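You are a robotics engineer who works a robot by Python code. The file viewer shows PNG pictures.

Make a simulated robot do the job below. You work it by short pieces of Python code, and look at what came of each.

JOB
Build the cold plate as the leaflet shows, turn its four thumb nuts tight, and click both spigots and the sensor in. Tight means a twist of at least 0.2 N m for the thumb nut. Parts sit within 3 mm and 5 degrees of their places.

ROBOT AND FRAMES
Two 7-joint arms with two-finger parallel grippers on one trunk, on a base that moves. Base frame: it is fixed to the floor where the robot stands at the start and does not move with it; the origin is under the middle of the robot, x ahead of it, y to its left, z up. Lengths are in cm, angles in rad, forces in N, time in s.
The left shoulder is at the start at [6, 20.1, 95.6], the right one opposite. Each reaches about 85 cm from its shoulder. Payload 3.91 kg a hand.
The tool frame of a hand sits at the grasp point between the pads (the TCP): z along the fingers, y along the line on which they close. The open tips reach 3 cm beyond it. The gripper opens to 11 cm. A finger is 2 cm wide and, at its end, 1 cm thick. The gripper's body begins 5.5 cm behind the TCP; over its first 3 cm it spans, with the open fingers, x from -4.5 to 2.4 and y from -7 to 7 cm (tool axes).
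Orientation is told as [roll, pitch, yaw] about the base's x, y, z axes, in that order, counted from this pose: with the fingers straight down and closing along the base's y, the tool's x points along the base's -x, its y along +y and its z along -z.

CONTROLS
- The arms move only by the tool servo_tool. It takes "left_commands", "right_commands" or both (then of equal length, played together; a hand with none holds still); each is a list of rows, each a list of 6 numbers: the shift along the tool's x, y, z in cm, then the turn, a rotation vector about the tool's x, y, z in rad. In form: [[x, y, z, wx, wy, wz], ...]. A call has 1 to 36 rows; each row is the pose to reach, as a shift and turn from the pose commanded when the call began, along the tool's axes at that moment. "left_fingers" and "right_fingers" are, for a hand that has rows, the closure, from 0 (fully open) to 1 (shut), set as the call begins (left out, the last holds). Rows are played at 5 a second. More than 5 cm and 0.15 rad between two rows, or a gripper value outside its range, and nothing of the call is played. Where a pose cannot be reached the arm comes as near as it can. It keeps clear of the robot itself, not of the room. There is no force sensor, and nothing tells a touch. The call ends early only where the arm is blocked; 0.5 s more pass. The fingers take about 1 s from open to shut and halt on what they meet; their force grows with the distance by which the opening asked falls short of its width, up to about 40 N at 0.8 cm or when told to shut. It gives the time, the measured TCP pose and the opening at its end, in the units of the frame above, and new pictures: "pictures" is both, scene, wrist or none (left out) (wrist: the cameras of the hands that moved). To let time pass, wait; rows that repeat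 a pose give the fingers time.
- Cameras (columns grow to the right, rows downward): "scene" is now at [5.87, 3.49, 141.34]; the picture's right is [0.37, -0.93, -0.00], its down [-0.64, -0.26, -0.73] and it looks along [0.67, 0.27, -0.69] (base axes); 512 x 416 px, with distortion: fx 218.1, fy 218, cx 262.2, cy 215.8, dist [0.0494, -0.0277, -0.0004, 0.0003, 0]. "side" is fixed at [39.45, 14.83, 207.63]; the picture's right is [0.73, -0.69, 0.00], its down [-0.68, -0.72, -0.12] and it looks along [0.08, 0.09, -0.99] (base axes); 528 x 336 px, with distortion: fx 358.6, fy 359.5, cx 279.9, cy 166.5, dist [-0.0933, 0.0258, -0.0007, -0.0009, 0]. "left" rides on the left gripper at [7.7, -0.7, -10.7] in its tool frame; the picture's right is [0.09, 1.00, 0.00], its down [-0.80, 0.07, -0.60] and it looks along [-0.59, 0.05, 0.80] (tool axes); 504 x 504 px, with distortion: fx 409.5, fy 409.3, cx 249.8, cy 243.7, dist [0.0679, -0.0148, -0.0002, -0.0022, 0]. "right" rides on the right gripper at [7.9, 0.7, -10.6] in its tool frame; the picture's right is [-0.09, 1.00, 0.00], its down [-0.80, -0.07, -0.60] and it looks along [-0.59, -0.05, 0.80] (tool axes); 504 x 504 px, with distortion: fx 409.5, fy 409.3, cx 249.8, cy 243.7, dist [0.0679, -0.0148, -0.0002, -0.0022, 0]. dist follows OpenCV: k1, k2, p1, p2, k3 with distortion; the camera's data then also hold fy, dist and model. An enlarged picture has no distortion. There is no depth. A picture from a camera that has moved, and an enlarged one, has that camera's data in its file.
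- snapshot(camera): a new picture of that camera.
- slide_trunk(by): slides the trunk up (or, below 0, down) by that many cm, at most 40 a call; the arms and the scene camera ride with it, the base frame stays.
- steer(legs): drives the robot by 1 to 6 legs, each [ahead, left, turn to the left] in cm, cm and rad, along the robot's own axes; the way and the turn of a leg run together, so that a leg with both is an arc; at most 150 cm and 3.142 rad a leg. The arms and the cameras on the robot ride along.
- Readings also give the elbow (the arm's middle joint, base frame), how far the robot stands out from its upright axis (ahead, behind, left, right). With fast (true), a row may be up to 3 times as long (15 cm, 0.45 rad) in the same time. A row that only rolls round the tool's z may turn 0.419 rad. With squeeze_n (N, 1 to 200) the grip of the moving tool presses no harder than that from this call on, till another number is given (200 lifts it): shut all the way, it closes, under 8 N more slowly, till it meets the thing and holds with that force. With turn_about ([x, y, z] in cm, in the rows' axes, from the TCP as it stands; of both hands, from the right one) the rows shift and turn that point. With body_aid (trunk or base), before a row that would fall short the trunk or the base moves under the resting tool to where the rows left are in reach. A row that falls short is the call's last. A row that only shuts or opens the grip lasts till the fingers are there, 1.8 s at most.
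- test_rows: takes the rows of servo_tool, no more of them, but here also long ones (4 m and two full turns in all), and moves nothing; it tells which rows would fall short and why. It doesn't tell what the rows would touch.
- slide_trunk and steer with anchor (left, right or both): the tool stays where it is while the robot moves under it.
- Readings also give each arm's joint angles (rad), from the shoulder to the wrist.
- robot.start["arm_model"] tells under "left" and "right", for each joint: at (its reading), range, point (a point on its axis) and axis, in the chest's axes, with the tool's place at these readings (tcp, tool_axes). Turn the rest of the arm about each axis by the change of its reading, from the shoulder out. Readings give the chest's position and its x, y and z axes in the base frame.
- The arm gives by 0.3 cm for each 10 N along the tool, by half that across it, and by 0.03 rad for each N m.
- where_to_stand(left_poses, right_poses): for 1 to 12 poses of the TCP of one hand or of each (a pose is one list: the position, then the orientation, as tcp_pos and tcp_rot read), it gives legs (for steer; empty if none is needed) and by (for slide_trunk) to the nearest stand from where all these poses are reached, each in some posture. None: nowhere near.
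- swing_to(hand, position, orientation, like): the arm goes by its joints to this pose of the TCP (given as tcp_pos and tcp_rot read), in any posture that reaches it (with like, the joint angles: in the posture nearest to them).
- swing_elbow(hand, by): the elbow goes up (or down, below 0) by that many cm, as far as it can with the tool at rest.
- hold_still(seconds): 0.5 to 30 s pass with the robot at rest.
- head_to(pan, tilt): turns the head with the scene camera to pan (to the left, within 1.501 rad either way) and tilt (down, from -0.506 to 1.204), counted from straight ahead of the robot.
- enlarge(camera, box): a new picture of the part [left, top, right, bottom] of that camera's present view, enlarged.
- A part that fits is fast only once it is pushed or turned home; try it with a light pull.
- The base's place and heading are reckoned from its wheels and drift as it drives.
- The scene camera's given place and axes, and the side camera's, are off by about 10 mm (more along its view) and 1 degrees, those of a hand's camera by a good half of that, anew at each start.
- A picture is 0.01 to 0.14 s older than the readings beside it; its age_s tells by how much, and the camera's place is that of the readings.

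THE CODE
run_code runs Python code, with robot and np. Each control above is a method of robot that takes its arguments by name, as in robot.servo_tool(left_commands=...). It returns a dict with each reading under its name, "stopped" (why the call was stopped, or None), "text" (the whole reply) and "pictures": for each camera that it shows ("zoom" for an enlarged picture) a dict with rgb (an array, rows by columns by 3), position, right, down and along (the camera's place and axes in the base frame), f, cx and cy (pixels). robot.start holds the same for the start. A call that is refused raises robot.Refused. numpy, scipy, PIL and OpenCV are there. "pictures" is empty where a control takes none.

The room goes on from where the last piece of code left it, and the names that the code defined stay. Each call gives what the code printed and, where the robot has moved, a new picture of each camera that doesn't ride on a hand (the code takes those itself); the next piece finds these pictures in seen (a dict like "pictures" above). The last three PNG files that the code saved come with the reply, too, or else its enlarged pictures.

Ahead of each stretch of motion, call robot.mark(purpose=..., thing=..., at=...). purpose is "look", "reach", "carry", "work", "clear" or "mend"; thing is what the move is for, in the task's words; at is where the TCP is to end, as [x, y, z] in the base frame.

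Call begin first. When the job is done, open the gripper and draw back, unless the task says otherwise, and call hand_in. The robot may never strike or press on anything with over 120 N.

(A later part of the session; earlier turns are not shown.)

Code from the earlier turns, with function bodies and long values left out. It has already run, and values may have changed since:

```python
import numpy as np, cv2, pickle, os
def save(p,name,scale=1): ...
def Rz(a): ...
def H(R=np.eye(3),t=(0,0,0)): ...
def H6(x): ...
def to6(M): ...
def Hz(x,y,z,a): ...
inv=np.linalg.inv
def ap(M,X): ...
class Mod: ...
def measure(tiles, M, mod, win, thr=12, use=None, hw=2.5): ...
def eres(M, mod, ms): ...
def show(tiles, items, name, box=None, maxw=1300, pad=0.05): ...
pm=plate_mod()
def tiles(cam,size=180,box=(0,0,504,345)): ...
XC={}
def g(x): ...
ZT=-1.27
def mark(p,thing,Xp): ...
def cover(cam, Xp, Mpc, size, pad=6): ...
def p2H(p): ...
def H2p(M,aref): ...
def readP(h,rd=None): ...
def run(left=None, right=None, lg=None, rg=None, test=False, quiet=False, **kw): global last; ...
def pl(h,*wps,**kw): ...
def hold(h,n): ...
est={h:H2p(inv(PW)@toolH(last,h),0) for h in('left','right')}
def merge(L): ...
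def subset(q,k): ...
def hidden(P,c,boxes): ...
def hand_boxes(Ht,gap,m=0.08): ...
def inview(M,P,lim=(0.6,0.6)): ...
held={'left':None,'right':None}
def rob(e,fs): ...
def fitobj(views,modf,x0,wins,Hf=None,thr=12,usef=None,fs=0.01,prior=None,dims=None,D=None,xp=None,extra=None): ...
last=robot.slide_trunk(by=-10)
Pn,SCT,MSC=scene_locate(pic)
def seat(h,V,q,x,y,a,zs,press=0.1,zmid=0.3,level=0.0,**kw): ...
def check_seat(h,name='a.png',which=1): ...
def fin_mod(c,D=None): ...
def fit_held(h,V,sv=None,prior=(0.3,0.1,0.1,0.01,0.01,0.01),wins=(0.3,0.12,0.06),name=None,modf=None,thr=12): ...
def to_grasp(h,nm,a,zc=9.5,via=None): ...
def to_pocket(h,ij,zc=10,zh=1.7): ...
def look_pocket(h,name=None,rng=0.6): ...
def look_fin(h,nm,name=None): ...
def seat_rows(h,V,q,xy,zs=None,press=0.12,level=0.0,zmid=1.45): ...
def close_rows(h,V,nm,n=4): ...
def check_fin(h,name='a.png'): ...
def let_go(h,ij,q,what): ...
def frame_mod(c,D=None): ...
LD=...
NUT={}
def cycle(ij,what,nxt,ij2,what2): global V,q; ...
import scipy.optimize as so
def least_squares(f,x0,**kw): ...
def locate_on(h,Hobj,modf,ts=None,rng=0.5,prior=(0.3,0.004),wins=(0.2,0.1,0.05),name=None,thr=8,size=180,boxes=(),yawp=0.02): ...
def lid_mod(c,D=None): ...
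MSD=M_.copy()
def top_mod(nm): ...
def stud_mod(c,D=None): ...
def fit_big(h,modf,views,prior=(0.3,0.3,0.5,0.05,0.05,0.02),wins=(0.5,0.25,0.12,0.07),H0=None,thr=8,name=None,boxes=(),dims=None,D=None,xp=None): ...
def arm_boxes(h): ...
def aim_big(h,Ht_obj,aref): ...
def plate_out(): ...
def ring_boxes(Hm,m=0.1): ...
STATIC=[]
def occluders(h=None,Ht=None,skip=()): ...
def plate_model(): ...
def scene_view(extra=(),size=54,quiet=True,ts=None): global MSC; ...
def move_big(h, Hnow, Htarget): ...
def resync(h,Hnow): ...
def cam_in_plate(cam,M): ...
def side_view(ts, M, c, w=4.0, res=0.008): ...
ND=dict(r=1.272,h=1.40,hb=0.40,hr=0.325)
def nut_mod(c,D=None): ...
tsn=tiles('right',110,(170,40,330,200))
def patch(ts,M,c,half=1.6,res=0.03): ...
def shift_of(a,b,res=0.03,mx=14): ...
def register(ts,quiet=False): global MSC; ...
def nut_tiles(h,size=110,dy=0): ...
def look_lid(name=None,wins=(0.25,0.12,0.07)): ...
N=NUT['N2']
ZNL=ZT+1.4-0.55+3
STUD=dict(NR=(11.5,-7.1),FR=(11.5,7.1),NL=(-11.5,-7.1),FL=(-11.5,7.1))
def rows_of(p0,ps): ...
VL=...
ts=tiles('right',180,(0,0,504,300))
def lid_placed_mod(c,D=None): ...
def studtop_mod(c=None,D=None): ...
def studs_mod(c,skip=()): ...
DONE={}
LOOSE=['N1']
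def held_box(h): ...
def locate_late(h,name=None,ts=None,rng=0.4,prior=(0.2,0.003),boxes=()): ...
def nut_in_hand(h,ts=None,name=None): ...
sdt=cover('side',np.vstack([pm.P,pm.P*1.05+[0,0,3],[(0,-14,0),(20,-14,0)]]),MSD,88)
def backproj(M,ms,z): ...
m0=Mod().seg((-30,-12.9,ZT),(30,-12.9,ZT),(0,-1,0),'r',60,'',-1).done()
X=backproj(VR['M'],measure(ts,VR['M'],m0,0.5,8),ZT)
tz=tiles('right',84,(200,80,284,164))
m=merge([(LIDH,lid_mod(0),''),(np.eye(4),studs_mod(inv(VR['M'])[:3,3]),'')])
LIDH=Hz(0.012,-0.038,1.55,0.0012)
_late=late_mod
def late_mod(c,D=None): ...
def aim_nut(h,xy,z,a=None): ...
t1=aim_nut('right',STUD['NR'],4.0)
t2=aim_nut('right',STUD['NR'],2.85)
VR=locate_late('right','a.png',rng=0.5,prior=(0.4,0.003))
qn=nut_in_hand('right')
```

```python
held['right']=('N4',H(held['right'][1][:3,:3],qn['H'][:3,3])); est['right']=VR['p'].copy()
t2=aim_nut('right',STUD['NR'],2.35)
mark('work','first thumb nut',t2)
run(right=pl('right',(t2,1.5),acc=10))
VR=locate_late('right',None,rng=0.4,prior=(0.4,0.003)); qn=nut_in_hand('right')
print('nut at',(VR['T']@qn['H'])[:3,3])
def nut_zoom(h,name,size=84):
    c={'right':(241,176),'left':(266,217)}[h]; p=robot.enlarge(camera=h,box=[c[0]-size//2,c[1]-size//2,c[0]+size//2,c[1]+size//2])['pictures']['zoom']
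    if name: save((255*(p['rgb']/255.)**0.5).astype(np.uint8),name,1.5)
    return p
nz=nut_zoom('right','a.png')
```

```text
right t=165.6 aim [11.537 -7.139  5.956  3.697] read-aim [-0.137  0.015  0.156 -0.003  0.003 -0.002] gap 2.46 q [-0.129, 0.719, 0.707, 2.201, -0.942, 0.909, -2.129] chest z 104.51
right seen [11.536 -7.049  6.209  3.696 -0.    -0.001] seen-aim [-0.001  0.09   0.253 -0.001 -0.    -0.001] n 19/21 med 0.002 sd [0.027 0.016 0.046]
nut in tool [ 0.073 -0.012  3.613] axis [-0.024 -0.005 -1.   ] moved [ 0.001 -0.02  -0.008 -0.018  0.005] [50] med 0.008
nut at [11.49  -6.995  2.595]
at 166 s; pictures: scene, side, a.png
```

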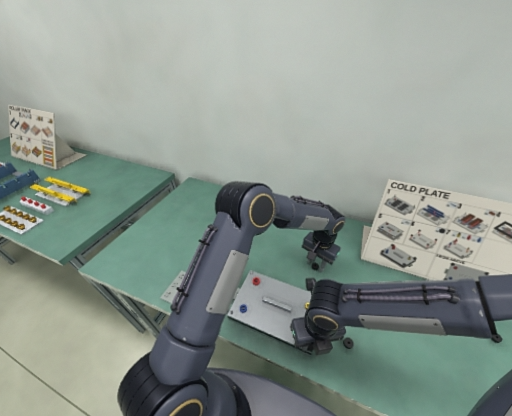

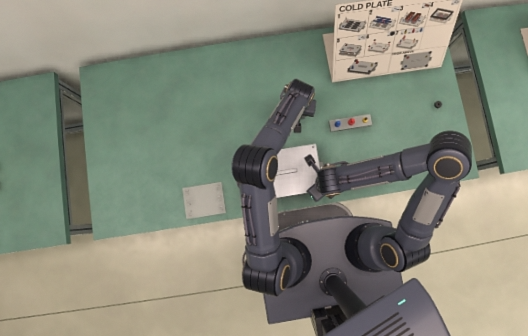

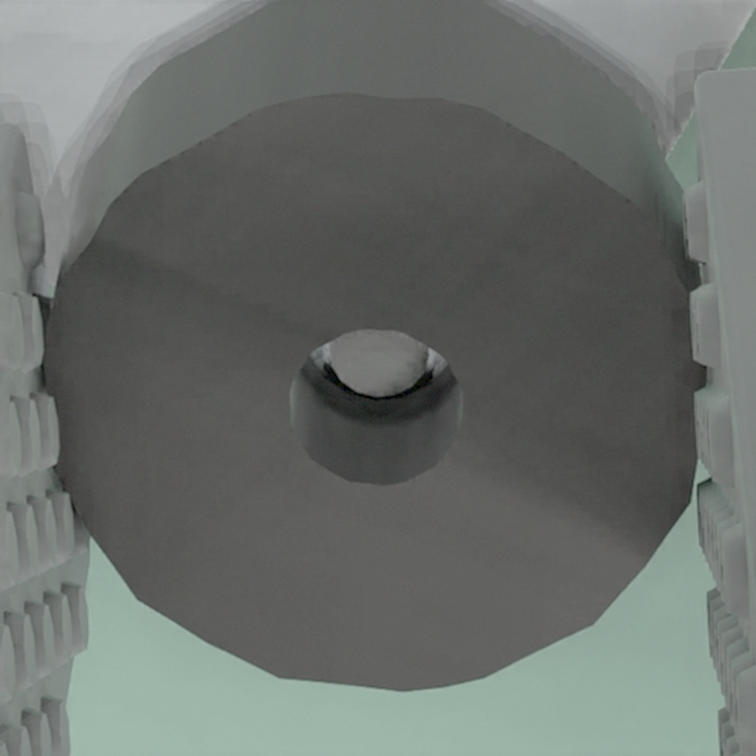

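```python
NZ={}
def locate_nut(h,k,ts=None,name=None,z0=None,prior=(0.25,0.004),rng=0.0,quiet=False):
    ts=ts or (tiles(h,180,(0,0,504,345 if h=='left' else 300))+[nut_zoom(h,None,100)])
    Ht=p2H(est[h]); Xi=inv(XC[h]); s3=np.r_[STUD[k],0]; x=np.r_[np.zeros(6),NZ[k] if z0 is None else z0]; zp=x[6]
    pr=np.r_[np.ones(3)*prior[0],prior[1],prior[1],0.02]
    for w in (0.25,0.15,0.08,0.05):
        T_=Ht@H6(x[:6]); c=(T_@XC[h])[:3,3]; B=hand_boxes(T_,last[h+'_finger_gap'],0.1); M=Xi@inv(T_)
        Hn=H(t=s3+[0,0,x[6]]); mn=nut_mod(c-Hn[:3,3]); mn=subset(mn,~hidden(ap(Hn,mn.P),c,B))
        ml=late_mod(c); ml=subset(ml,inview(M,ml.P)&~hidden(ml.P,c,B+[(Hn,(-1.35,-1.35,0),(1.35,1.35,1.45))]))
        st=Mod().circ(*STUD[k],3.43,0.2,1,'lum',24,'st').done(); top=x[6]+ND['h']
        if top>3.43:
            f=(top-3.43)/(c[2]-3.43); Q=st.P+(c-st.P)*f; st=subset(st,np.linalg.norm(Q[:,:2]-STUD[k],axis=1)<0.27)
        a=measure(ts,M@Hn,mn,w,4); b=measure(ts,M,ml,w,6); d=measure(ts,M,st,min(w,0.05),6) if w<0.1 and len(st.P) else (np.zeros(0,int),np.zeros((0,2)))
        def g(x):
            M=Xi@inv(Ht@H6(x[:6])); fs=max(0.012,w/5)
            return np.r_[0.7*rob(eres(M@H(t=s3+[0,0,x[6]]),mn,a),fs),0.7*rob(eres(M,ml,b),fs),0.5*rob(eres(M,st,d),fs),x[:6]/pr,(x[6]-zp)/0.3]
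        s=least_squares(g,x); x=s.x
    T_=Ht@H6(x[:6]); M=Xi@inv(T_); p=H2p(T_,est[h][3]); Hn=H(t=s3+[0,0,x[6]]); sd=np.sqrt(np.diag(inv(s.jac.T@s.jac)))
    if not quiet: print(h,k,'nut foot z %.3f+-%.3f'%(x[6],sd[6]),'tool',p[:4],'seen-aim',(p-est[h])[:4],'nut in tool',ap(inv(T_),Hn[:3,3]),'n',len(a[0]),len(b[0]),len(d[0]))
    if name: show(ts,[(M@Hn,mn,a),(M,ml,b),(M,st,d)],name,maxw=1000)
    return dict(p=p,T=T_,z=x[6],ts=ts,M=M,aim=est[h].copy())
VN=locate_nut('right','NR',z0=2.5,name='a.png'); NZ['NR']=VN['z']
def roll_rows(h,da,step=0.40):
    n=int(np.ceil(abs(da)/step))+1; v=np.ones(n); v[0]=v[-1]=0.5; f=np.cumsum(v)/v.sum()
    return [est[h]+np.r_[0,0,0,da*g,0,0] for g in f]
def roll_cmd(da,step=0.40):
    n=int(np.ceil(abs(da)/step))+1; v=np.ones(n); v[0]=v[-1]=0.5
    return [[0,0,0,0,0,round(float(-da*g),4)] for g in np.cumsum(v)/v.sum()]
for da in (-5.2,-5.6,-6.0,-6.28): print(da,robot.test_rows(right_commands=roll_cmd(da))['text'])
```

```text
right NR nut foot z 2.505+-0.016 tool [11.51  -7.097  6.198  3.694] seen-aim [-0.027  0.043  0.243 -0.003] nut in tool [ 0.003 -0.031  3.693] n 48 19 10
-5.2 every row is in reach
-5.6 every row is in reach
-6.0 every row is in reach
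-6.28 every row is in reach
at 166 s; pictures: scene, side, a.png
```

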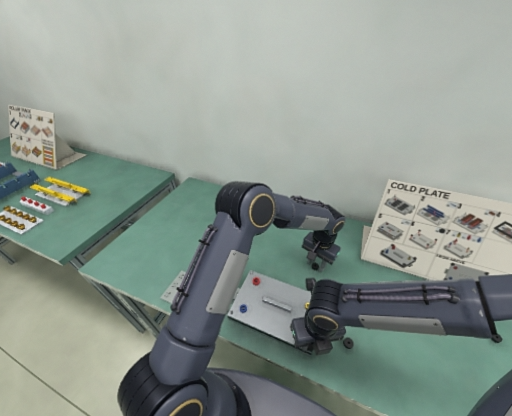

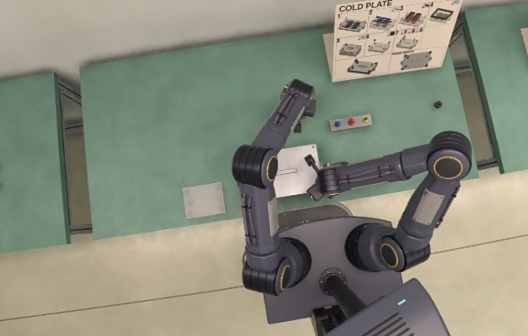

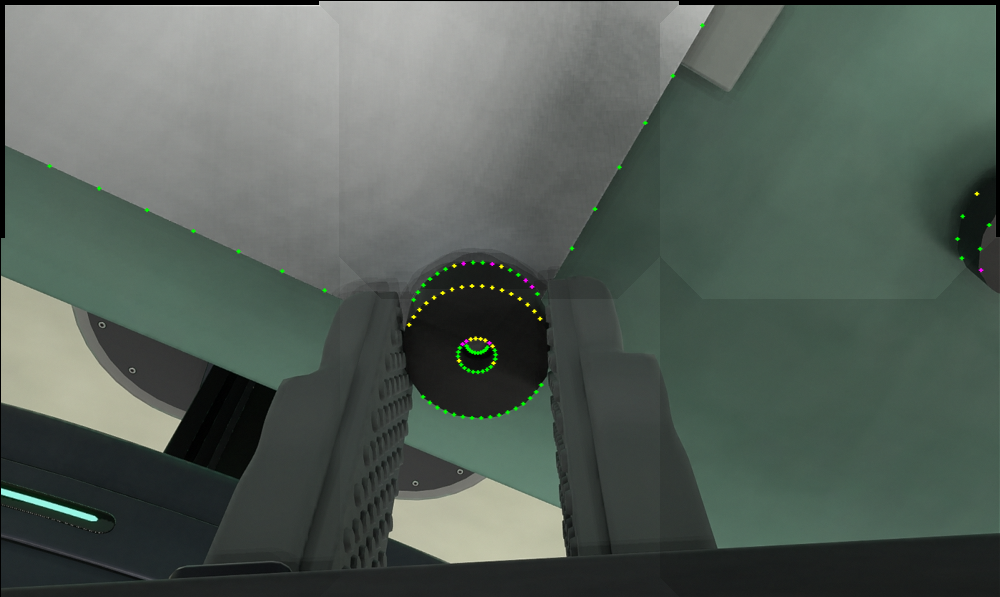

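```python
N=NUT['N2']
VL=locate_on('left',H(t=N),nut_mod,ts=nut_tiles('left'),prior=(0.2,0.002),yawp=0.002,wins=(0.15,0.08,0.05),thr=4,rng=0.4)
est['left']=VL['p'].copy()
nz0=nut_zoom('right',None)
mark('work','first thumb nut',est['right'])
run(right=roll_rows('right',-5.4),left=[np.r_[N[:2],ZNL,-0.3,0,0]],lg=0,squeeze_n=200,_long=True)
VN=locate_nut('right','NR',name='a.png',z0=2.4); NZ['NR']=VN['z']
nz1=nut_zoom('right',None); save((255*(np.hstack([nz0['rgb'],nz1['rgb']])/255.)**0.5).astype(np.uint8),'b.png')
```

```text
left seen [ 7.865 19.798  2.635 -0.3   -0.     0.   ] seen-aim [ 0.045 -0.01   0.055 -0.    -0.     0.   ] n 81/93 med 0.006 sd [0.018 0.007 0.029]
left t=169.6 aim [ 7.819 19.808  2.58  -0.3  ] read-aim [ 0.103 -0.139  0.031 -0.001  0.008  0.003] gap 2.27 q [-0.309, 1.047, 0.063, 1.265, -0.45, 1.004, 0.318] chest z 104.46
right t=169.6 aim [11.537 -7.139  5.956 -1.703] read-aim [-0.062  0.03   0.136 -0.004  0.002  0.   ] gap 2.46 q [-1.197, 0.674, -0.572, 2.203, 0.14, 0.583, 2.272] chest z 104.46
right NR nut foot z 2.382+-0.023 tool [11.569 -7.092  5.97  -1.708] seen-aim [ 0.032  0.047  0.014 -0.005] nut in tool [ 0.069 -0.017  3.588] n 68 11 10
at 170 s; pictures: scene, side, a.png, b.png
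```

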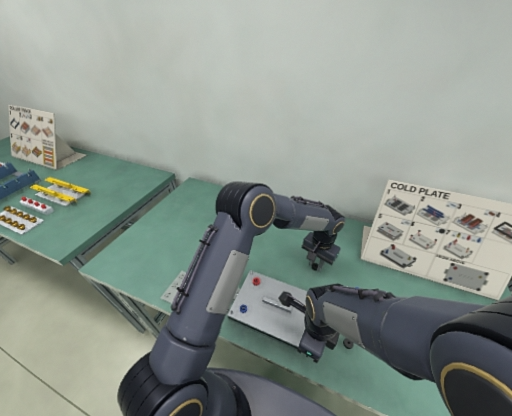

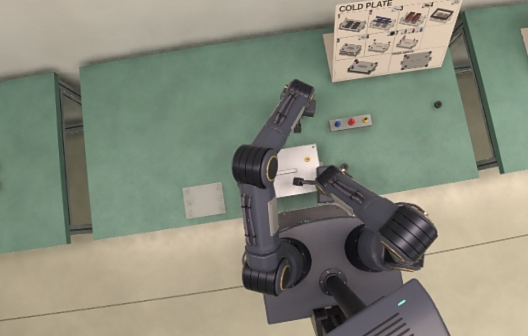

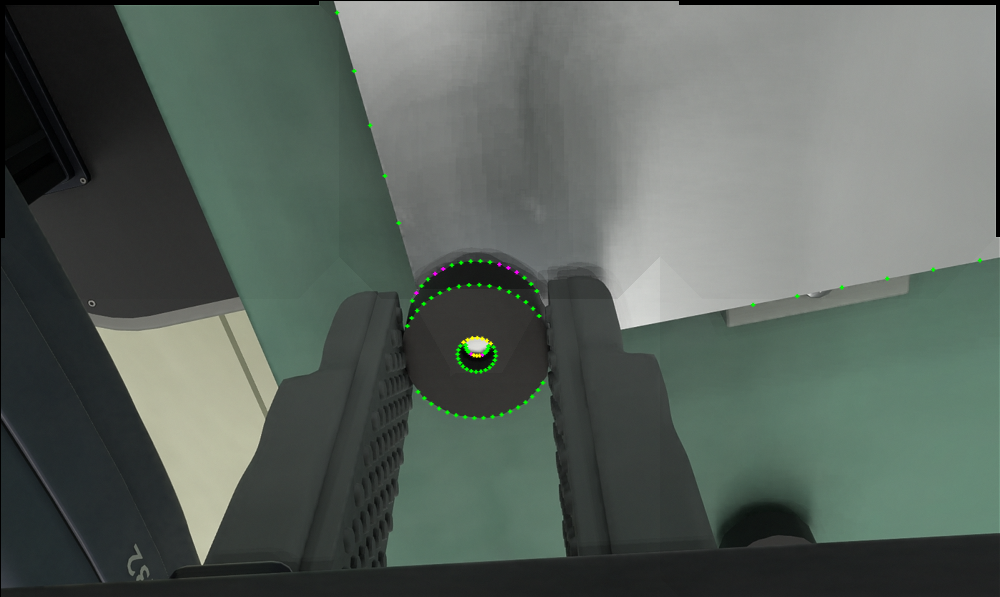

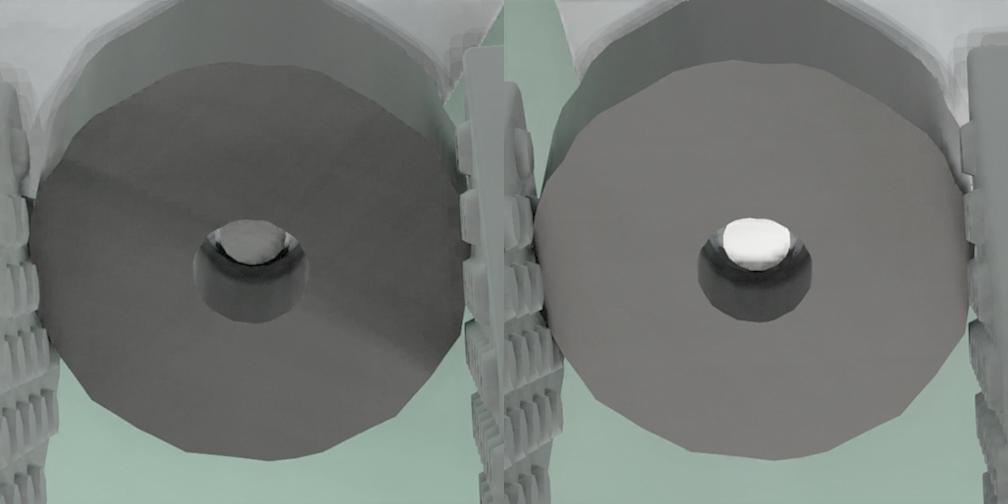

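```python
held['left']=('N2',inv(p2H(est['left']))@H(t=N))
qn=nut_in_hand('left',name='a.png')
p=robot.enlarge(camera='left',box=[196,147,336,287])['pictures']['zoom']; save((255*(p['rgb']/255.)**0.6).astype(np.uint8),'b.png',2)
```

```text
nut in tool [ 0.05  -0.017  3.782] axis [ 0.003 -0.    -1.   ] moved [ 0.001 -0.053  0.068  0.003 -0.   ] [59] med 0.004
at 170 s; pictures: a.png, b.png
```

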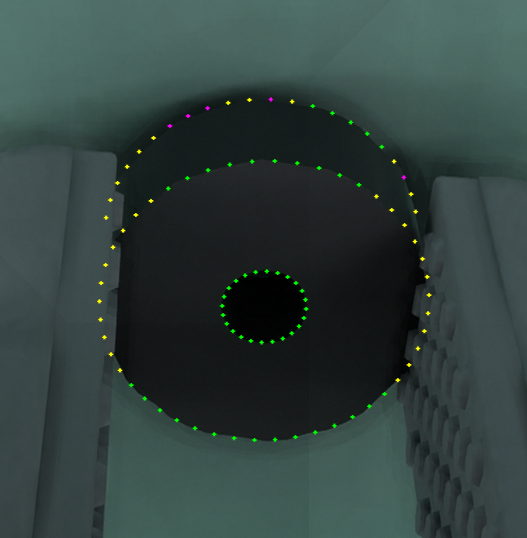

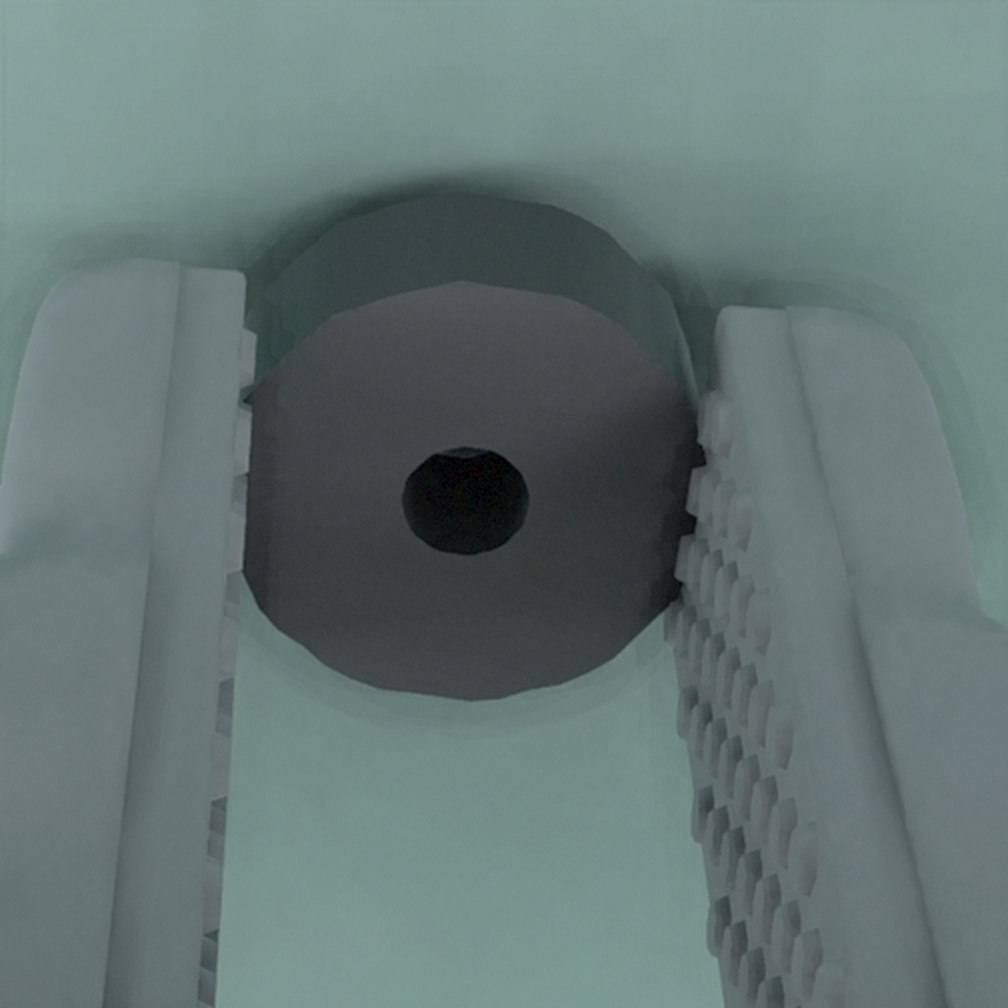

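```python
held['left']=('N2',H(held['left'][1][:3,:3],qn['H'][:3,3]))
held['right']=None
e=est['left']; aLw=2.45
pf=pl('left',([e[0],e[1],11,e[3]+0.15],12,3),([-10.5,7.8,12,aLw-0.1],16,2.5),([*STUD['FL'],3.43+3.8+3.2,aLw],8),wmax=0.72)
pr=hold('right',4)+roll_rows('right',5.4)
print(len(pf),len(pr)); t=run(left=pf,right=pr,test=True,_long=True); assert 'every row' in t['text']
mark('carry','second thumb nut',(*STUD['FL'],6.3))
t0=last['clock']; run(left=pf,right=pr,rg=3.4,_long=True); print(last['clock']-t0)
VN=locate_nut('right','NR',z0=2.4)
est['left'][4:]=readP('left')[4:]
LOOSE=['N1']; DONE={}
VL=locate_late('left','a.png'); qn=nut_in_hand('left'); print('nut at',(VL['T']@qn['H'])[:3,3])
```

```text
23 19
test: every row is in reach
left t=174.7 aim [-11.5    7.1   10.43   2.45] read-aim [-0.096 -0.031 -0.069  0.002 -0.008 -0.001] gap 2.27 q [-0.576, 0.501, -0.661, 1.894, -0.059, 0.836, 2.464] chest z 104.42
right t=174.7 aim [11.537 -7.139  5.956  3.697] read-aim [-0.233 -0.039 -0.044 -0.003 -0.001 -0.003] gap 3.35 q [-0.122, 0.735, 0.719, 2.203, -0.965, 0.916, -2.107] chest z 104.42
5.099999999999994
right NR nut foot z 2.418+-0.016 tool [11.449 -7.267  5.969  3.693] seen-aim [-0.088 -0.128  0.013 -0.004] nut in tool [0.117 0.104 3.551] n 62 15 11
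left seen [-11.502   7.049  10.352   2.452  -0.011  -0.001] seen-aim [-0.002 -0.051 -0.078  0.002 -0.003  0.   ] n 85/88 med 0.015 sd [0.017 0.015 0.034]
nut in tool [0.011 0.002 3.834] axis [ 0.003 -0.009 -1.   ] moved [-0.006  0.042 -0.051  0.006  0.008] [54] med 0.005
nut at [-11.463   7.028   6.518]
at 175 s; pictures: scene, side, a.png
```

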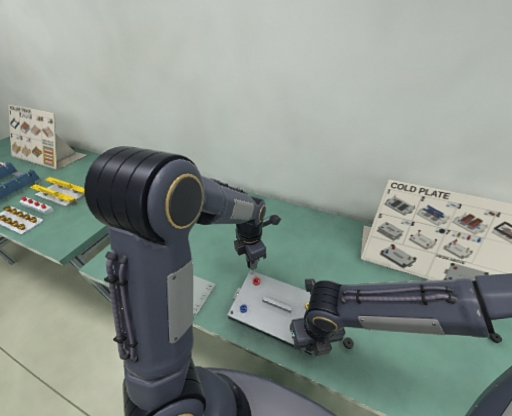

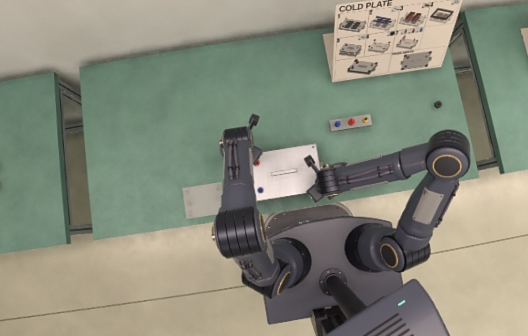

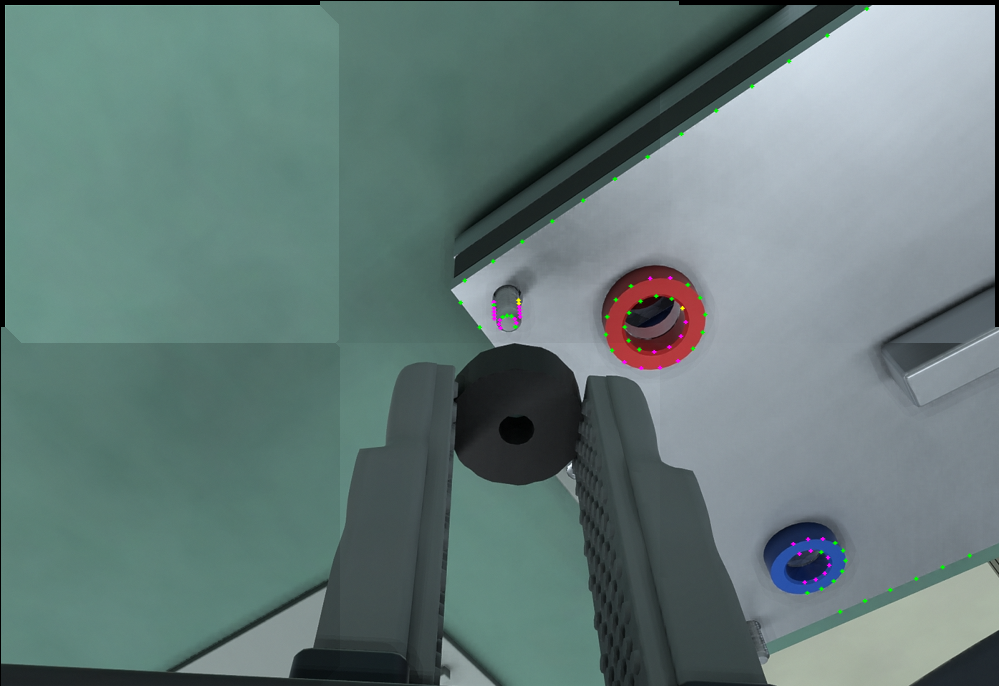

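```python
LD.update(bx=LD['rx'],by=-LD['ry'])
def lid_mod(c,D=None):
    D=D or LD;m=Mod();L,Wd,h=D['L'],D['Wd'],D['h']
    m.rect(0,0,L,Wd,h,1,'lum',(30,20),'out')
    for sx in(-1,1):
        for sy in(-1,1): m.circ(sx*D['hx'],sy*D['hy'],h,D['hr'],-1,'lum',10,'hole')
    m.rect(0,0,D['hl'],D['hw'],D['hh'],1,'lum',(12,3),'han',0)
    for nm,x,y,ro,ri,ch,ch2 in(('red',D['rx'],D['ry'],D['rr'],D['ri'],'red','r'),('blu',D['rx'],-D['ry'],D['br'],D['bi'],'blue','b'),('yel',D['yx'],D['yy'],D['yr'],D['yi'],'y','r')):
        m.circ(x,y,D['rh'],ro,1,ch,24,nm+'o');m.circ(x,y,D['rh'],ri,-1,ch2,16,nm+'i')
    return m.done()
def late_mod(c,D=None,Hl=None):
    Hl=LIDH if Hl is None else Hl
    m=lid_placed_mod(ap(inv(Hl),c),D); m.pol=np.where(np.char.startswith(m.tag,'out'),0,m.pol); L=[(Hl,m,'lid.')]
    if len(DONE)<4: L.append((np.eye(4),studs_mod(c,DONE),''))
    for k in LOOSE:
        n=nut_mod(c-NUT[k]); L.append((H(t=NUT[k]),subset(n,np.arange(len(n.P))%3==0),k))
    m=merge(L)
    if D is not None: return m
    return subset(m,~hidden(m.P,c,[(LIDH,(-12.45,-8.05,-3),(12.45,8.05,0.3))]+[(H(t=(*STUD[k],z)),(-1.35,-1.35,0),(1.35,1.35,1.45)) for k,z in DONE.items()]+PLUGB))
PLUGB=[]
DONE={'NR':2.4}
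sct=cover('scene',np.vstack([pm.P,pm.P*1.05+[0,0,4]]),MSC,45); sdt=cover('side',np.vstack([pm.P,pm.P*1.05+[0,0,3]]),MSD,88)
ks=['h','rh','rx','ry','rr','ri','br','bi','yx','yy','yr','yi']
vs=[(VL['ts'],VL['M'],(0.2,0.004),1),(sct,MSC,(0.15,0.0005),1),(sdt,MSD,(0.003,0.00003),1)]
x=np.r_[np.zeros(18),0,0,0,[LD[k] for k in ks]]
def un(x): 
    D=dict(LD);D.update(zip(ks,x[21:])); return [v[1]@H6(x[6*i:6*i+6]) for i,v in enumerate(vs)],LIDH@Hz(x[18],x[19],0,x[20]),D
for w in (0.2,0.1,0.06):
    Ms,Hl,D=un(x); cs=[inv(M)[:3,3] for M in Ms]; mss=[]
    for i,(v,M,c) in enumerate(zip(vs,Ms,cs)):
        m=late_mod(c,D,Hl); B=hand_boxes(p2H(est['left']),2.3)+held_box('left')+[(LIDH,(-12.45,-8.05,-3),(12.45,8.05,0.3))]+hand_boxes(p2H(est['right']),3.4,0.3)+[(H(t=(*STUD['NR'],2.4)),(-1.4,-1.4,0),(1.4,1.4,1.5))]
        if i: B+=arm_boxes('left')+arm_boxes('right')
        mss.append(measure(v[0],M,m,w,6,~hidden(m.P,c,B)))
    def g(x):
        Ms,Hl,D=un(x); r=[]
        for i,(v,M,c,ms) in enumerate(zip(vs,Ms,cs,mss)):
            r+=[0.6*rob(eres(M,late_mod(c,D,Hl),ms),max(w/5,(0.008,0.012,0.02)[i])),x[6*i:6*i+3]/v[2][0],x[6*i+3:6*i+6]/v[2][1]]
        return np.concatenate(r+[(x[21:]-[LD[k] for k in ks])/0.1])
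    s=so.least_squares(g,x); x=s.x
Ms,Hl,D=un(x); print(to6(Hl),{k:round(float(D[k]),3) for k in ks},[len(m[0]) for m in mss]); print(x[:12])
p=H2p(inv(Ms[0])@inv(XC['left']),est['left'][3]); print(p,(p2H(p)@qn['H'])[:3,3])
show(vs[0][0],[(Ms[0],late_mod(cs[0],D,Hl),mss[0])],'a.png',[-0.15,-0.35,0.55,0.2],1200)
```

```text
[-0.026 -0.031  1.55   0.     0.     0.   ] {'h': 0.415, 'rh': 1.217, 'rx': -8.79, 'ry': 4.791, 'rr': 1.195, 'ri': 0.713, 'br': 1.096, 'bi': 0.672, 'yx': 8.79, 'yy': 3.18, 'yr': 0.901, 'yi': 0.417} [97, 169, 84]
[ 0.034 -0.012 -0.012 -0.002 -0.001  0.002  0.076  0.059  0.048 -0.     0.     0.   ]
[-11.515   7.066  10.384   2.451  -0.009  -0.   ] [-11.479   7.051   6.551]
at 175 s; pictures: a.png
```

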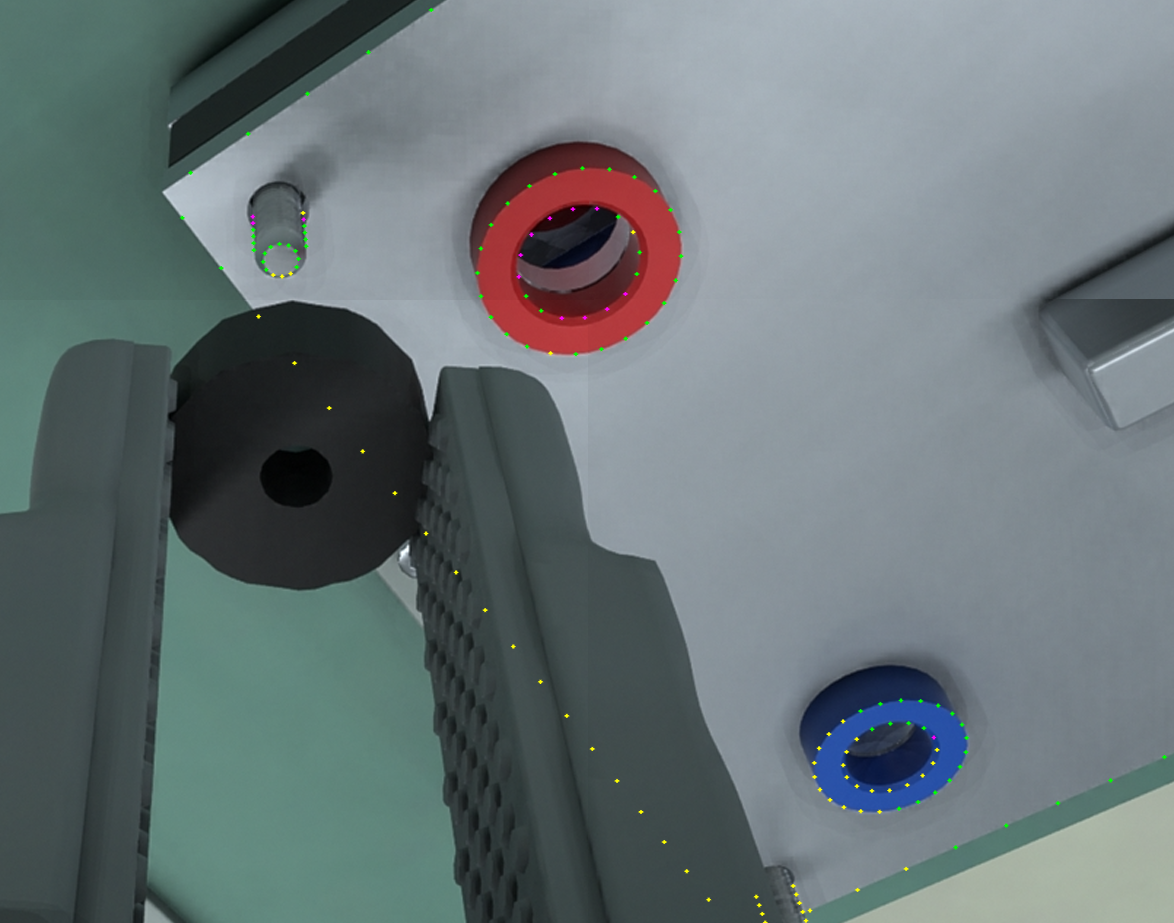

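```python
LIDH=Hl; LD.update({k:float(D[k]) for k in ks})
def lid_placed_mod(c,D=None):
    m=lid_mod(c,D); return subset(m,np.array([not (t.startswith(('hole','han')) or t in('redi','blui','yeli')) for t in m.tag]))
est['left']=p.copy(); held['left']=('N2',H(held['left'][1][:3,:3],qn['H'][:3,3]))
t1=aim_nut('left',STUD['FL'],4.0); t2=aim_nut('left',STUD['FL'],2.33)
est['right']=VN['p'].copy(); NZ['NR']=2.41
tr=np.r_[STUD['NR'],NZ['NR']+3.52,est['right'][3],0,0]
mark('work','second thumb nut',t2)
run(left=pl('left',(t1,5,0.3),(t2,2.0),acc=14),right=[tr],rg=0,squeeze_n=25)
DONE={}
VL=locate_nut('left','FL',z0=2.5,name='a.png'); NZ['FL']=VL['z']
assert 2.35<VL['z']<2.65
t=run(left=roll_rows('left',-5.4),right=roll_rows('right',-5.4),test=True,_long=True); assert 'every row' in t['text']
mark('work','thumb nuts',t2)
run(left=roll_rows('left',-5.4),right=roll_rows('right',-5.4),_long=True)
VL=locate_nut('left','FL',name='b.png'); VN=locate_nut('right','NR')
```

```text
left t=176.7 aim [-11.509   7.092   6.164   2.451] read-aim [0.05  0.06  0.347 0.    0.003 0.001] gap 2.33 q [-0.506, 0.585, -0.616, 1.932, -0.042, 0.702, 2.452] chest z 104.49
right t=176.7 aim [11.5   -7.1    5.93   3.693] read-aim [-0.067  0.034  0.011  0.001  0.008 -0.002] gap 2.42 q [-0.108, 0.738, 0.719, 2.199, -0.965, 0.909, -2.121] chest z 104.49
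left FL nut foot z 2.508+-0.016 tool [-11.486   7.103   6.4     2.453] seen-aim [0.023 0.011 0.236 0.002] nut in tool [-0.013 -0.003  3.893] n 50 31 9
test: every row is in reach
left t=180.3 aim [-11.509   7.092   6.164  -2.949] read-aim [ 0.042  0.054  0.177  0.    -0.001  0.008] gap 2.33 q [0.428, 0.571, 0.578, 1.937, -0.852, 0.935, -2.279] chest z 104.48
right t=180.3 aim [11.5   -7.1    5.93  -1.707] read-aim [-0.04   0.029 -0.109 -0.005  0.004  0.01 ] gap 2.32 q [-1.178, 0.672, -0.562, 2.208, 0.143, 0.571, 2.271] chest z 104.48
left FL nut foot z 2.413+-0.018 tool [-11.482   7.075   6.239  -2.949] seen-aim [ 0.026 -0.018  0.075  0.   ] nut in tool [ 0.024 -0.009  3.826] n 47 17 10
right NR nut foot z 2.245+-0.021 tool [11.578 -7.083  5.722 -1.711] seen-aim [ 0.078  0.017 -0.208 -0.004] nut in tool [ 0.071 -0.027  3.477] n 63 12 15
at 180 s; pictures: scene, side, a.png, b.png
```

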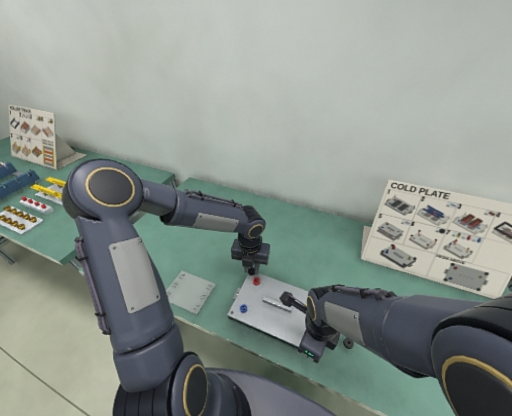

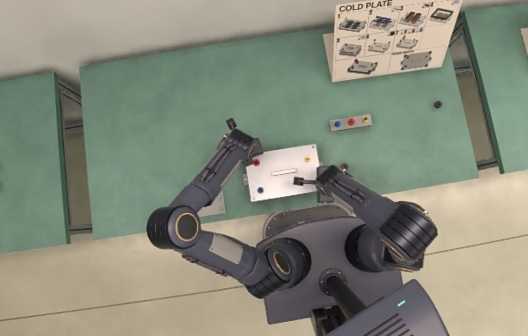

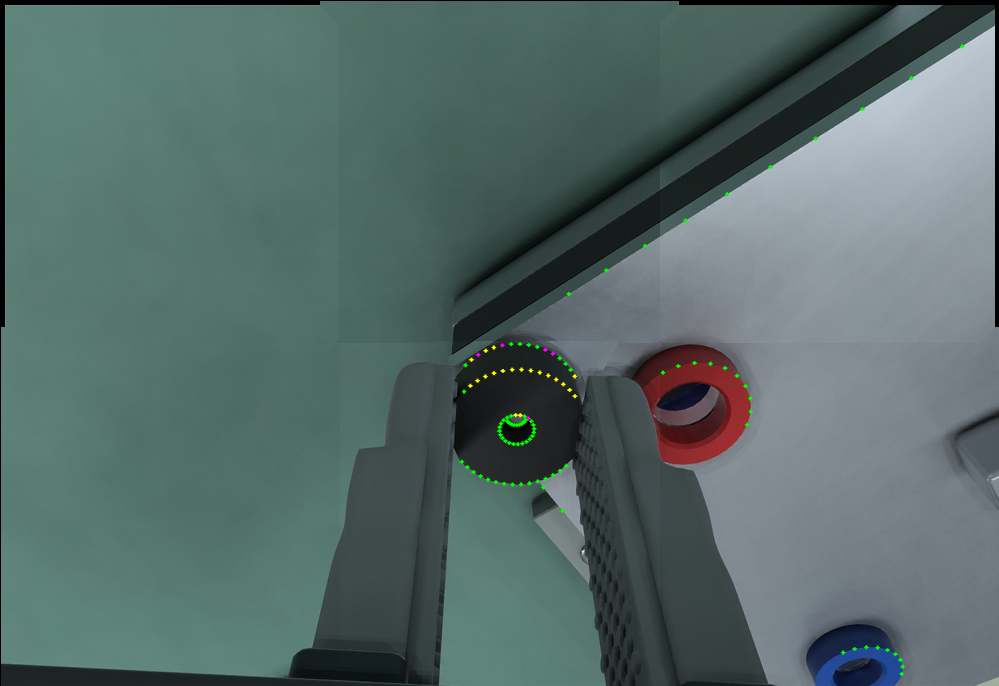

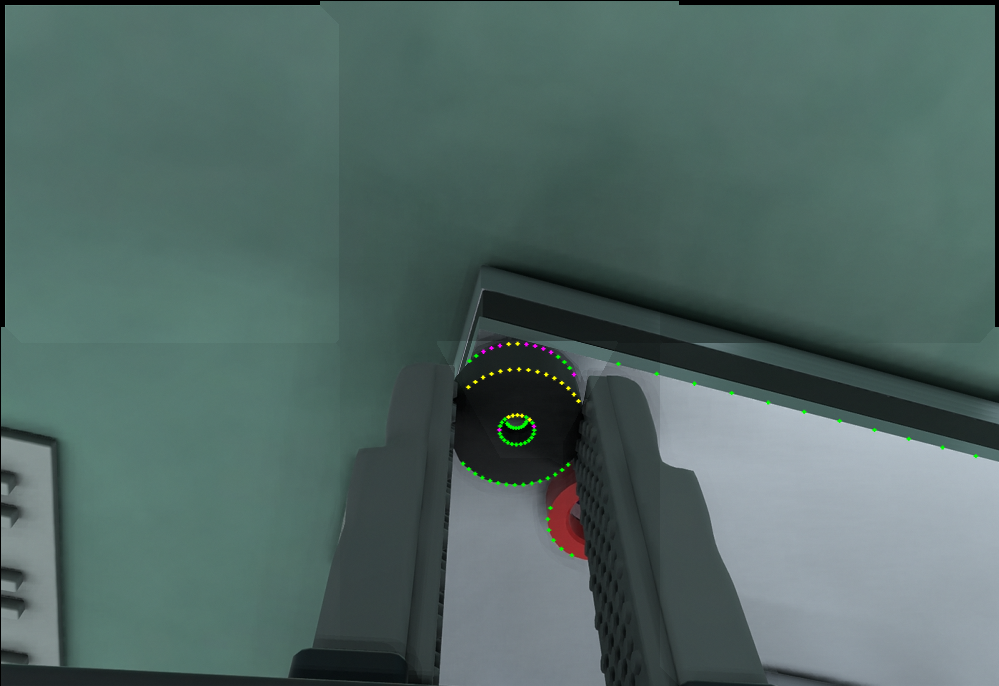

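```python
TH=np.arange(240)*2*np.pi/240
def outline(ts,Mn,B=(),Hb=None):
    # radius of the top face against the angle, in the frame Mn (nut -> camera)
    c=inv(Mn)[:3,3]; m=Mod(); d=c[:2]/np.linalg.norm(c[:2]); dn=np.linalg.norm(c[:2])
    for a in TH:
        n=np.array([np.cos(a),np.sin(a),0]); m.P.append(n*ND['r']+[0,0,ND['h']]); m.T.append([-n[1],n[0],0]); m.N.append(n); m.ch.append('lum'); m.tag.append(''); m.pol.append(0 if (n[:2]@d)*dn>1.27 else -1)
    m.done(); use=~hidden(ap(Hb,m.P),ap(Hb,c),B) if B else None
    ms=measure(ts,Mn,m,0.05,2.0,use,hw=2.5); Hc=inv(Mn); dd=np.c_[ms[1],np.ones(len(ms[0]))]@Hc[:3,:3].T; X=Hc[:3,3]+dd*((ND['h']-Hc[2,3])/dd[:,2])[:,None]
    r=np.full(240,np.nan); r[ms[0]]=np.linalg.norm(X[:,:2],axis=1); k=np.isfinite(r)
    A=np.c_[np.ones(240),np.cos(TH),np.sin(TH),np.cos(2*TH),np.sin(2*TH)]
    return r-A@np.linalg.lstsq(A[k],r[k],rcond=None)[0]
q0=fitobj([(tsn,np.eye(4))],nut_mod,np.zeros(3),[0.1,0.05],Hf=lambda x:inv(p2H([58.229,25.66,7.821,0.004,0.009,-0.007])@XC['right'])@H(t=NUT['N4']+x),thr=4)
TPL=outline(tsn,q0['H']); k=np.isfinite(TPL); TPL=np.interp(TH,TH[k],TPL[k],period=2*np.pi)
def match(r):
    k=np.isfinite(r); sc=np.array([np.corrcoef(np.clip(r[k],-0.04,0.04),np.roll(TPL,i)[k])[0,1] for i in range(240)]); return sc
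sc=match(TPL); pk=[i for i in range(240) if sc[i]>sc[i-1] and sc[i]>=sc[(i+1)%240] and sc[i]>0.5]; print([(round(TH[i],2),round(sc[i],2)) for i in pk])
def nut_angle(h,V,k):
    Hn=H(t=(*STUD[k],V['z'])); r=outline(V['ts'],V['M']@Hn,hand_boxes(V['T'],last[h+'_finger_gap'],0.2),Hn); sc=match(r)
    pk=sorted([i for i in range(240) if sc[i]>sc[i-1] and sc[i]>=sc[(i+1)%240]],key=lambda i:-sc[i])[:4]
    print('  nut angle',[(round(float(TH[i]),2),round(float(sc[i]),2)) for i in pk],'n',np.isfinite(r).sum()); return r
r1=nut_angle('left',VL,'FL'); r2=nut_angle('right',VN,'NR')
im=np.full((360,960,3),255,np.uint8)
for j,r_ in enumerate((TPL,r1,r2)):
    for i in range(240):
        if np.isfinite(r_[i]): cv2.circle(im,(i*4,int(60+120*j-r_[i]*1500)),2,(0,0,0),-1)
save(im,'a.png')
```

```text
[(np.float64(0.0), np.float64(1.0)), (np.float64(2.09), np.float64(0.56)), (np.float64(4.19), np.float64(0.55))]
  nut angle [(6.0, 0.78), (0.73, 0.62), (1.81, 0.58), (4.4, 0.58)] n 129
  nut angle [(5.6, 0.88), (4.56, 0.71), (3.51, 0.56), (1.96, 0.56)] n 131
at 180 s; pictures: a.png
```

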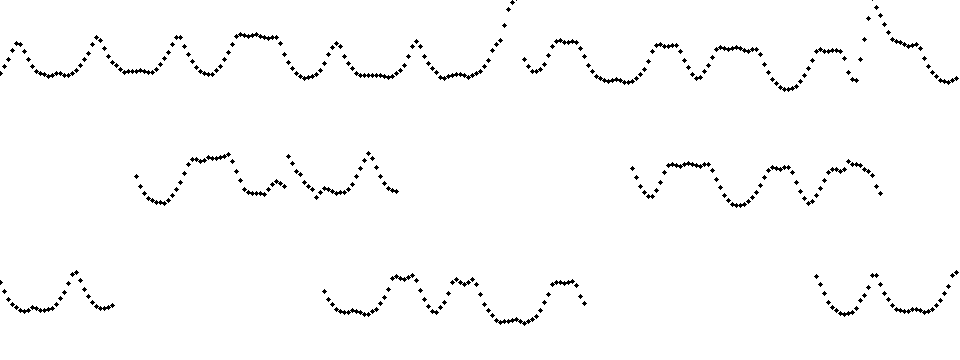

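```python
JOB={'left':'FL','right':'NR'}; NZ.update(FL=2.41,NR=2.27); DEPTH={'left':3.86,'right':3.52}
held['left']=held['right']=None
def prof(h,V):
    Hn=H(t=(*STUD[JOB[h]],V['z']))@H(Rz(V['p'][3]))
    return outline(V['ts'],V['M']@Hn,hand_boxes(V['T'],last[h+'_finger_gap'],0.2),Hn)
def slip(r0,r1):
    sc=[]
    for i in range(240):
        a=np.roll(r0,i); k=np.isfinite(a)&np.isfinite(r1); sc.append(np.corrcoef(np.clip(a[k],-.04,.04),np.clip(r1[k],-.04,.04))[0,1] if k.sum()>40 else 0)
    sc=np.array(sc); i=sc.argmax(); return 'match at no slip %.2f, best %.2f at %.2f rad'%(sc[0],sc[i],TH[i]),sc[0]
LAST={}
def stroke(da,sq=25,back=None,zmin={'left':5.97,'right':0}):
    hs=list(da); back=back or da; kw=lambda f:{h:f(h) for h in hs}
    mark('work','thumb nuts',est[hs[0]])
    run(**kw(lambda h:hold(h,1)),**{h[0]+'g':3.4 for h in hs},quiet=True)
    run(**kw(lambda h:roll_rows(h,back[h])),_long=True,quiet=True)
    T_={}
    for h in hs:
        V=locate_nut(h,JOB[h],quiet=True); est[h]=V['p'].copy(); est[h][4:]=0; print(h,'open: nut z %.3f'%V['z'],'tool',V['p'][:4])
        T_[h]=np.r_[STUD[JOB[h]],max(V['z']+DEPTH[h],zmin[h]),est[h][3],0,0]; NZ[JOB[h]]=V['z']
    run(**kw(lambda h:[T_[h]]*3),**{h[0]+'g':0 for h in hs},squeeze_n=sq,quiet=True)
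    R_={}
    for h in hs: V=locate_nut(h,JOB[h],quiet=True); R_[h]=prof(h,V); LAST[h+'0']=V
    run(**kw(lambda h:roll_rows(h,-da[h])),_long=True,quiet=True)
    out=[]
    for h in hs:
        V=locate_nut(h,JOB[h],z0=NZ[JOB[h]]-0.1*da[h]/5.4); LAST[h]=V; s=slip(R_[h],prof(h,V)); print('   gap',last[h+'_finger_gap'],s[0],'q7',last[h+'_joint angles'][6]); NZ[JOB[h]]=V['z']
        out.append(np.vstack([crop_nut(h,LAST[h+'0']),crop_nut(h,V)]))
    save(np.hstack(out),'a.png'); print('t',last['clock'])
def crop_nut(h,V): return cv2.resize((255*(V['ts'][-1]['rgb']/255.)**0.55).astype(np.uint8),(400,400),interpolation=cv2.INTER_AREA)
stroke({'left':5.4,'right':5.4})
```

```text
left open: nut z 2.419 tool [-11.419   7.075   6.18    2.457]
right open: nut z 2.282 tool [11.646 -7.031  5.824  3.701]
left FL nut foot z 2.335+-0.016 tool [-11.479   7.036   6.23   -2.949] seen-aim [ 0.021 -0.064 -0.049 -0.006] nut in tool [ 0.065 -0.002  3.895] n 46 17 11
   gap 2.31 match at no slip 0.91, best 0.96 at 6.26 rad q7 -2.276
right NR nut foot z 2.239+-0.023 tool [11.541 -7.08   5.696 -1.704] seen-aim [ 0.041  0.02  -0.106 -0.006] nut in tool [ 0.035 -0.025  3.457] n 64 11 17
   gap 2.35 match at no slip 0.98, best 0.98 at 0.00 rad q7 2.3
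t 190.0
at 190 s; pictures: scene, side, a.png
```

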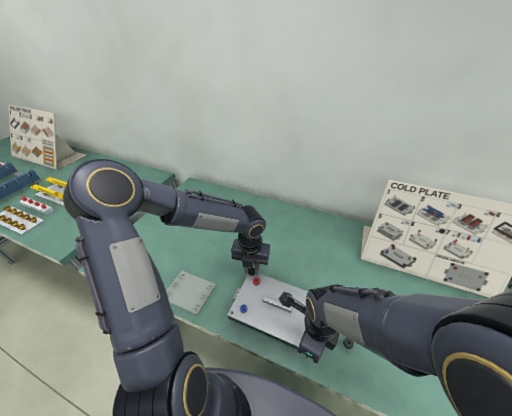

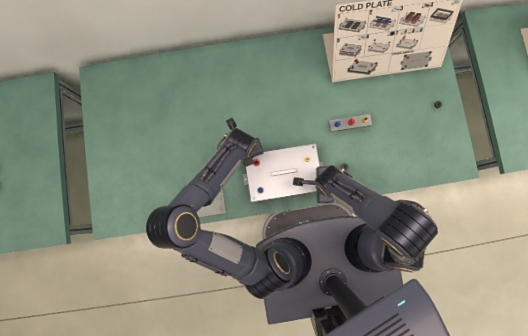

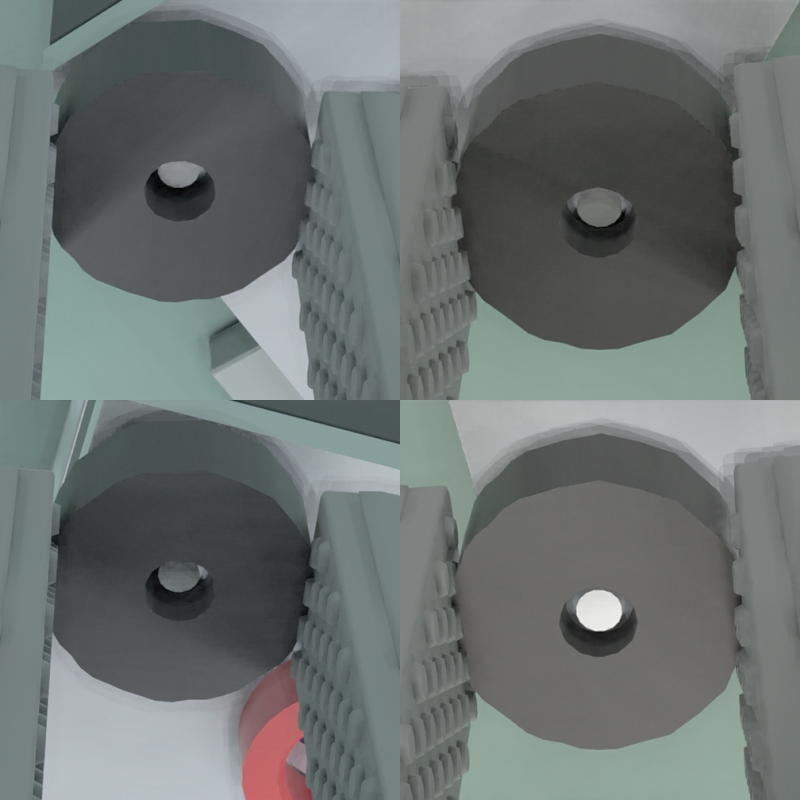

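```python
print(robot.test_rows(left_commands=roll_cmd(5.6),right_commands=roll_cmd(5.6))['text'],robot.test_rows(left_commands=roll_cmd(-0.2),right_commands=roll_cmd(-0.2))['text'])
stroke({'left':5.8,'right':5.8},back={'left':5.6,'right':5.6})
assert NZ['NR']>2.09
stroke({'left':5.8,'right':5.8})
```

```text
every row is in reach every row is in reach
left open: nut z 2.330 tool [-11.516   7.118   6.257   2.652]
right open: nut z 2.208 tool [11.548 -7.075  5.736  3.903]
left FL nut foot z 2.234+-0.018 tool [-11.496   7.069   6.111  -3.147] seen-aim [ 0.004 -0.031 -0.079  0.001] nut in tool [ 0.027 -0.001  3.877] n 44 11 15
   gap 2.34 match at no slip 0.93, best 0.98 at 0.03 rad q7 -2.454
right NR nut foot z 2.150+-0.017 tool [11.541 -7.091  5.64  -1.911] seen-aim [ 0.041  0.009 -0.088 -0.014] nut in tool [ 0.032 -0.016  3.49 ] n 63 14 24
   gap 2.35 match at no slip 0.91, best 0.98 at 0.03 rad q7 2.433
t 199.9
left open: nut z 2.235 tool [-11.508   7.046   6.247   2.652]
right open: nut z 2.154 tool [11.432 -7.101  5.741  3.895]
left FL nut foot z 2.139+-0.014 tool [-11.492   7.123   5.996  -3.15 ] seen-aim [ 0.008  0.023 -0.1   -0.002] nut in tool [-0.028 -0.     3.857] n 54 17 23
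   gap 2.49 match at no slip 0.92, best 0.92 at 0.00 rad q7 -2.449
right NR nut foot z 2.089+-0.016 tool [11.422 -7.052  5.652 -1.907] seen-aim [-0.078  0.048 -0.022 -0.002] nut in tool [-0.079 -0.014  3.564] n 64 17 24
   gap 2.34 match at no slip -0.59, best 0.90 at 0.84 rad q7 2.445
t 210.6
at 211 s; pictures: scene, side, a.png
```

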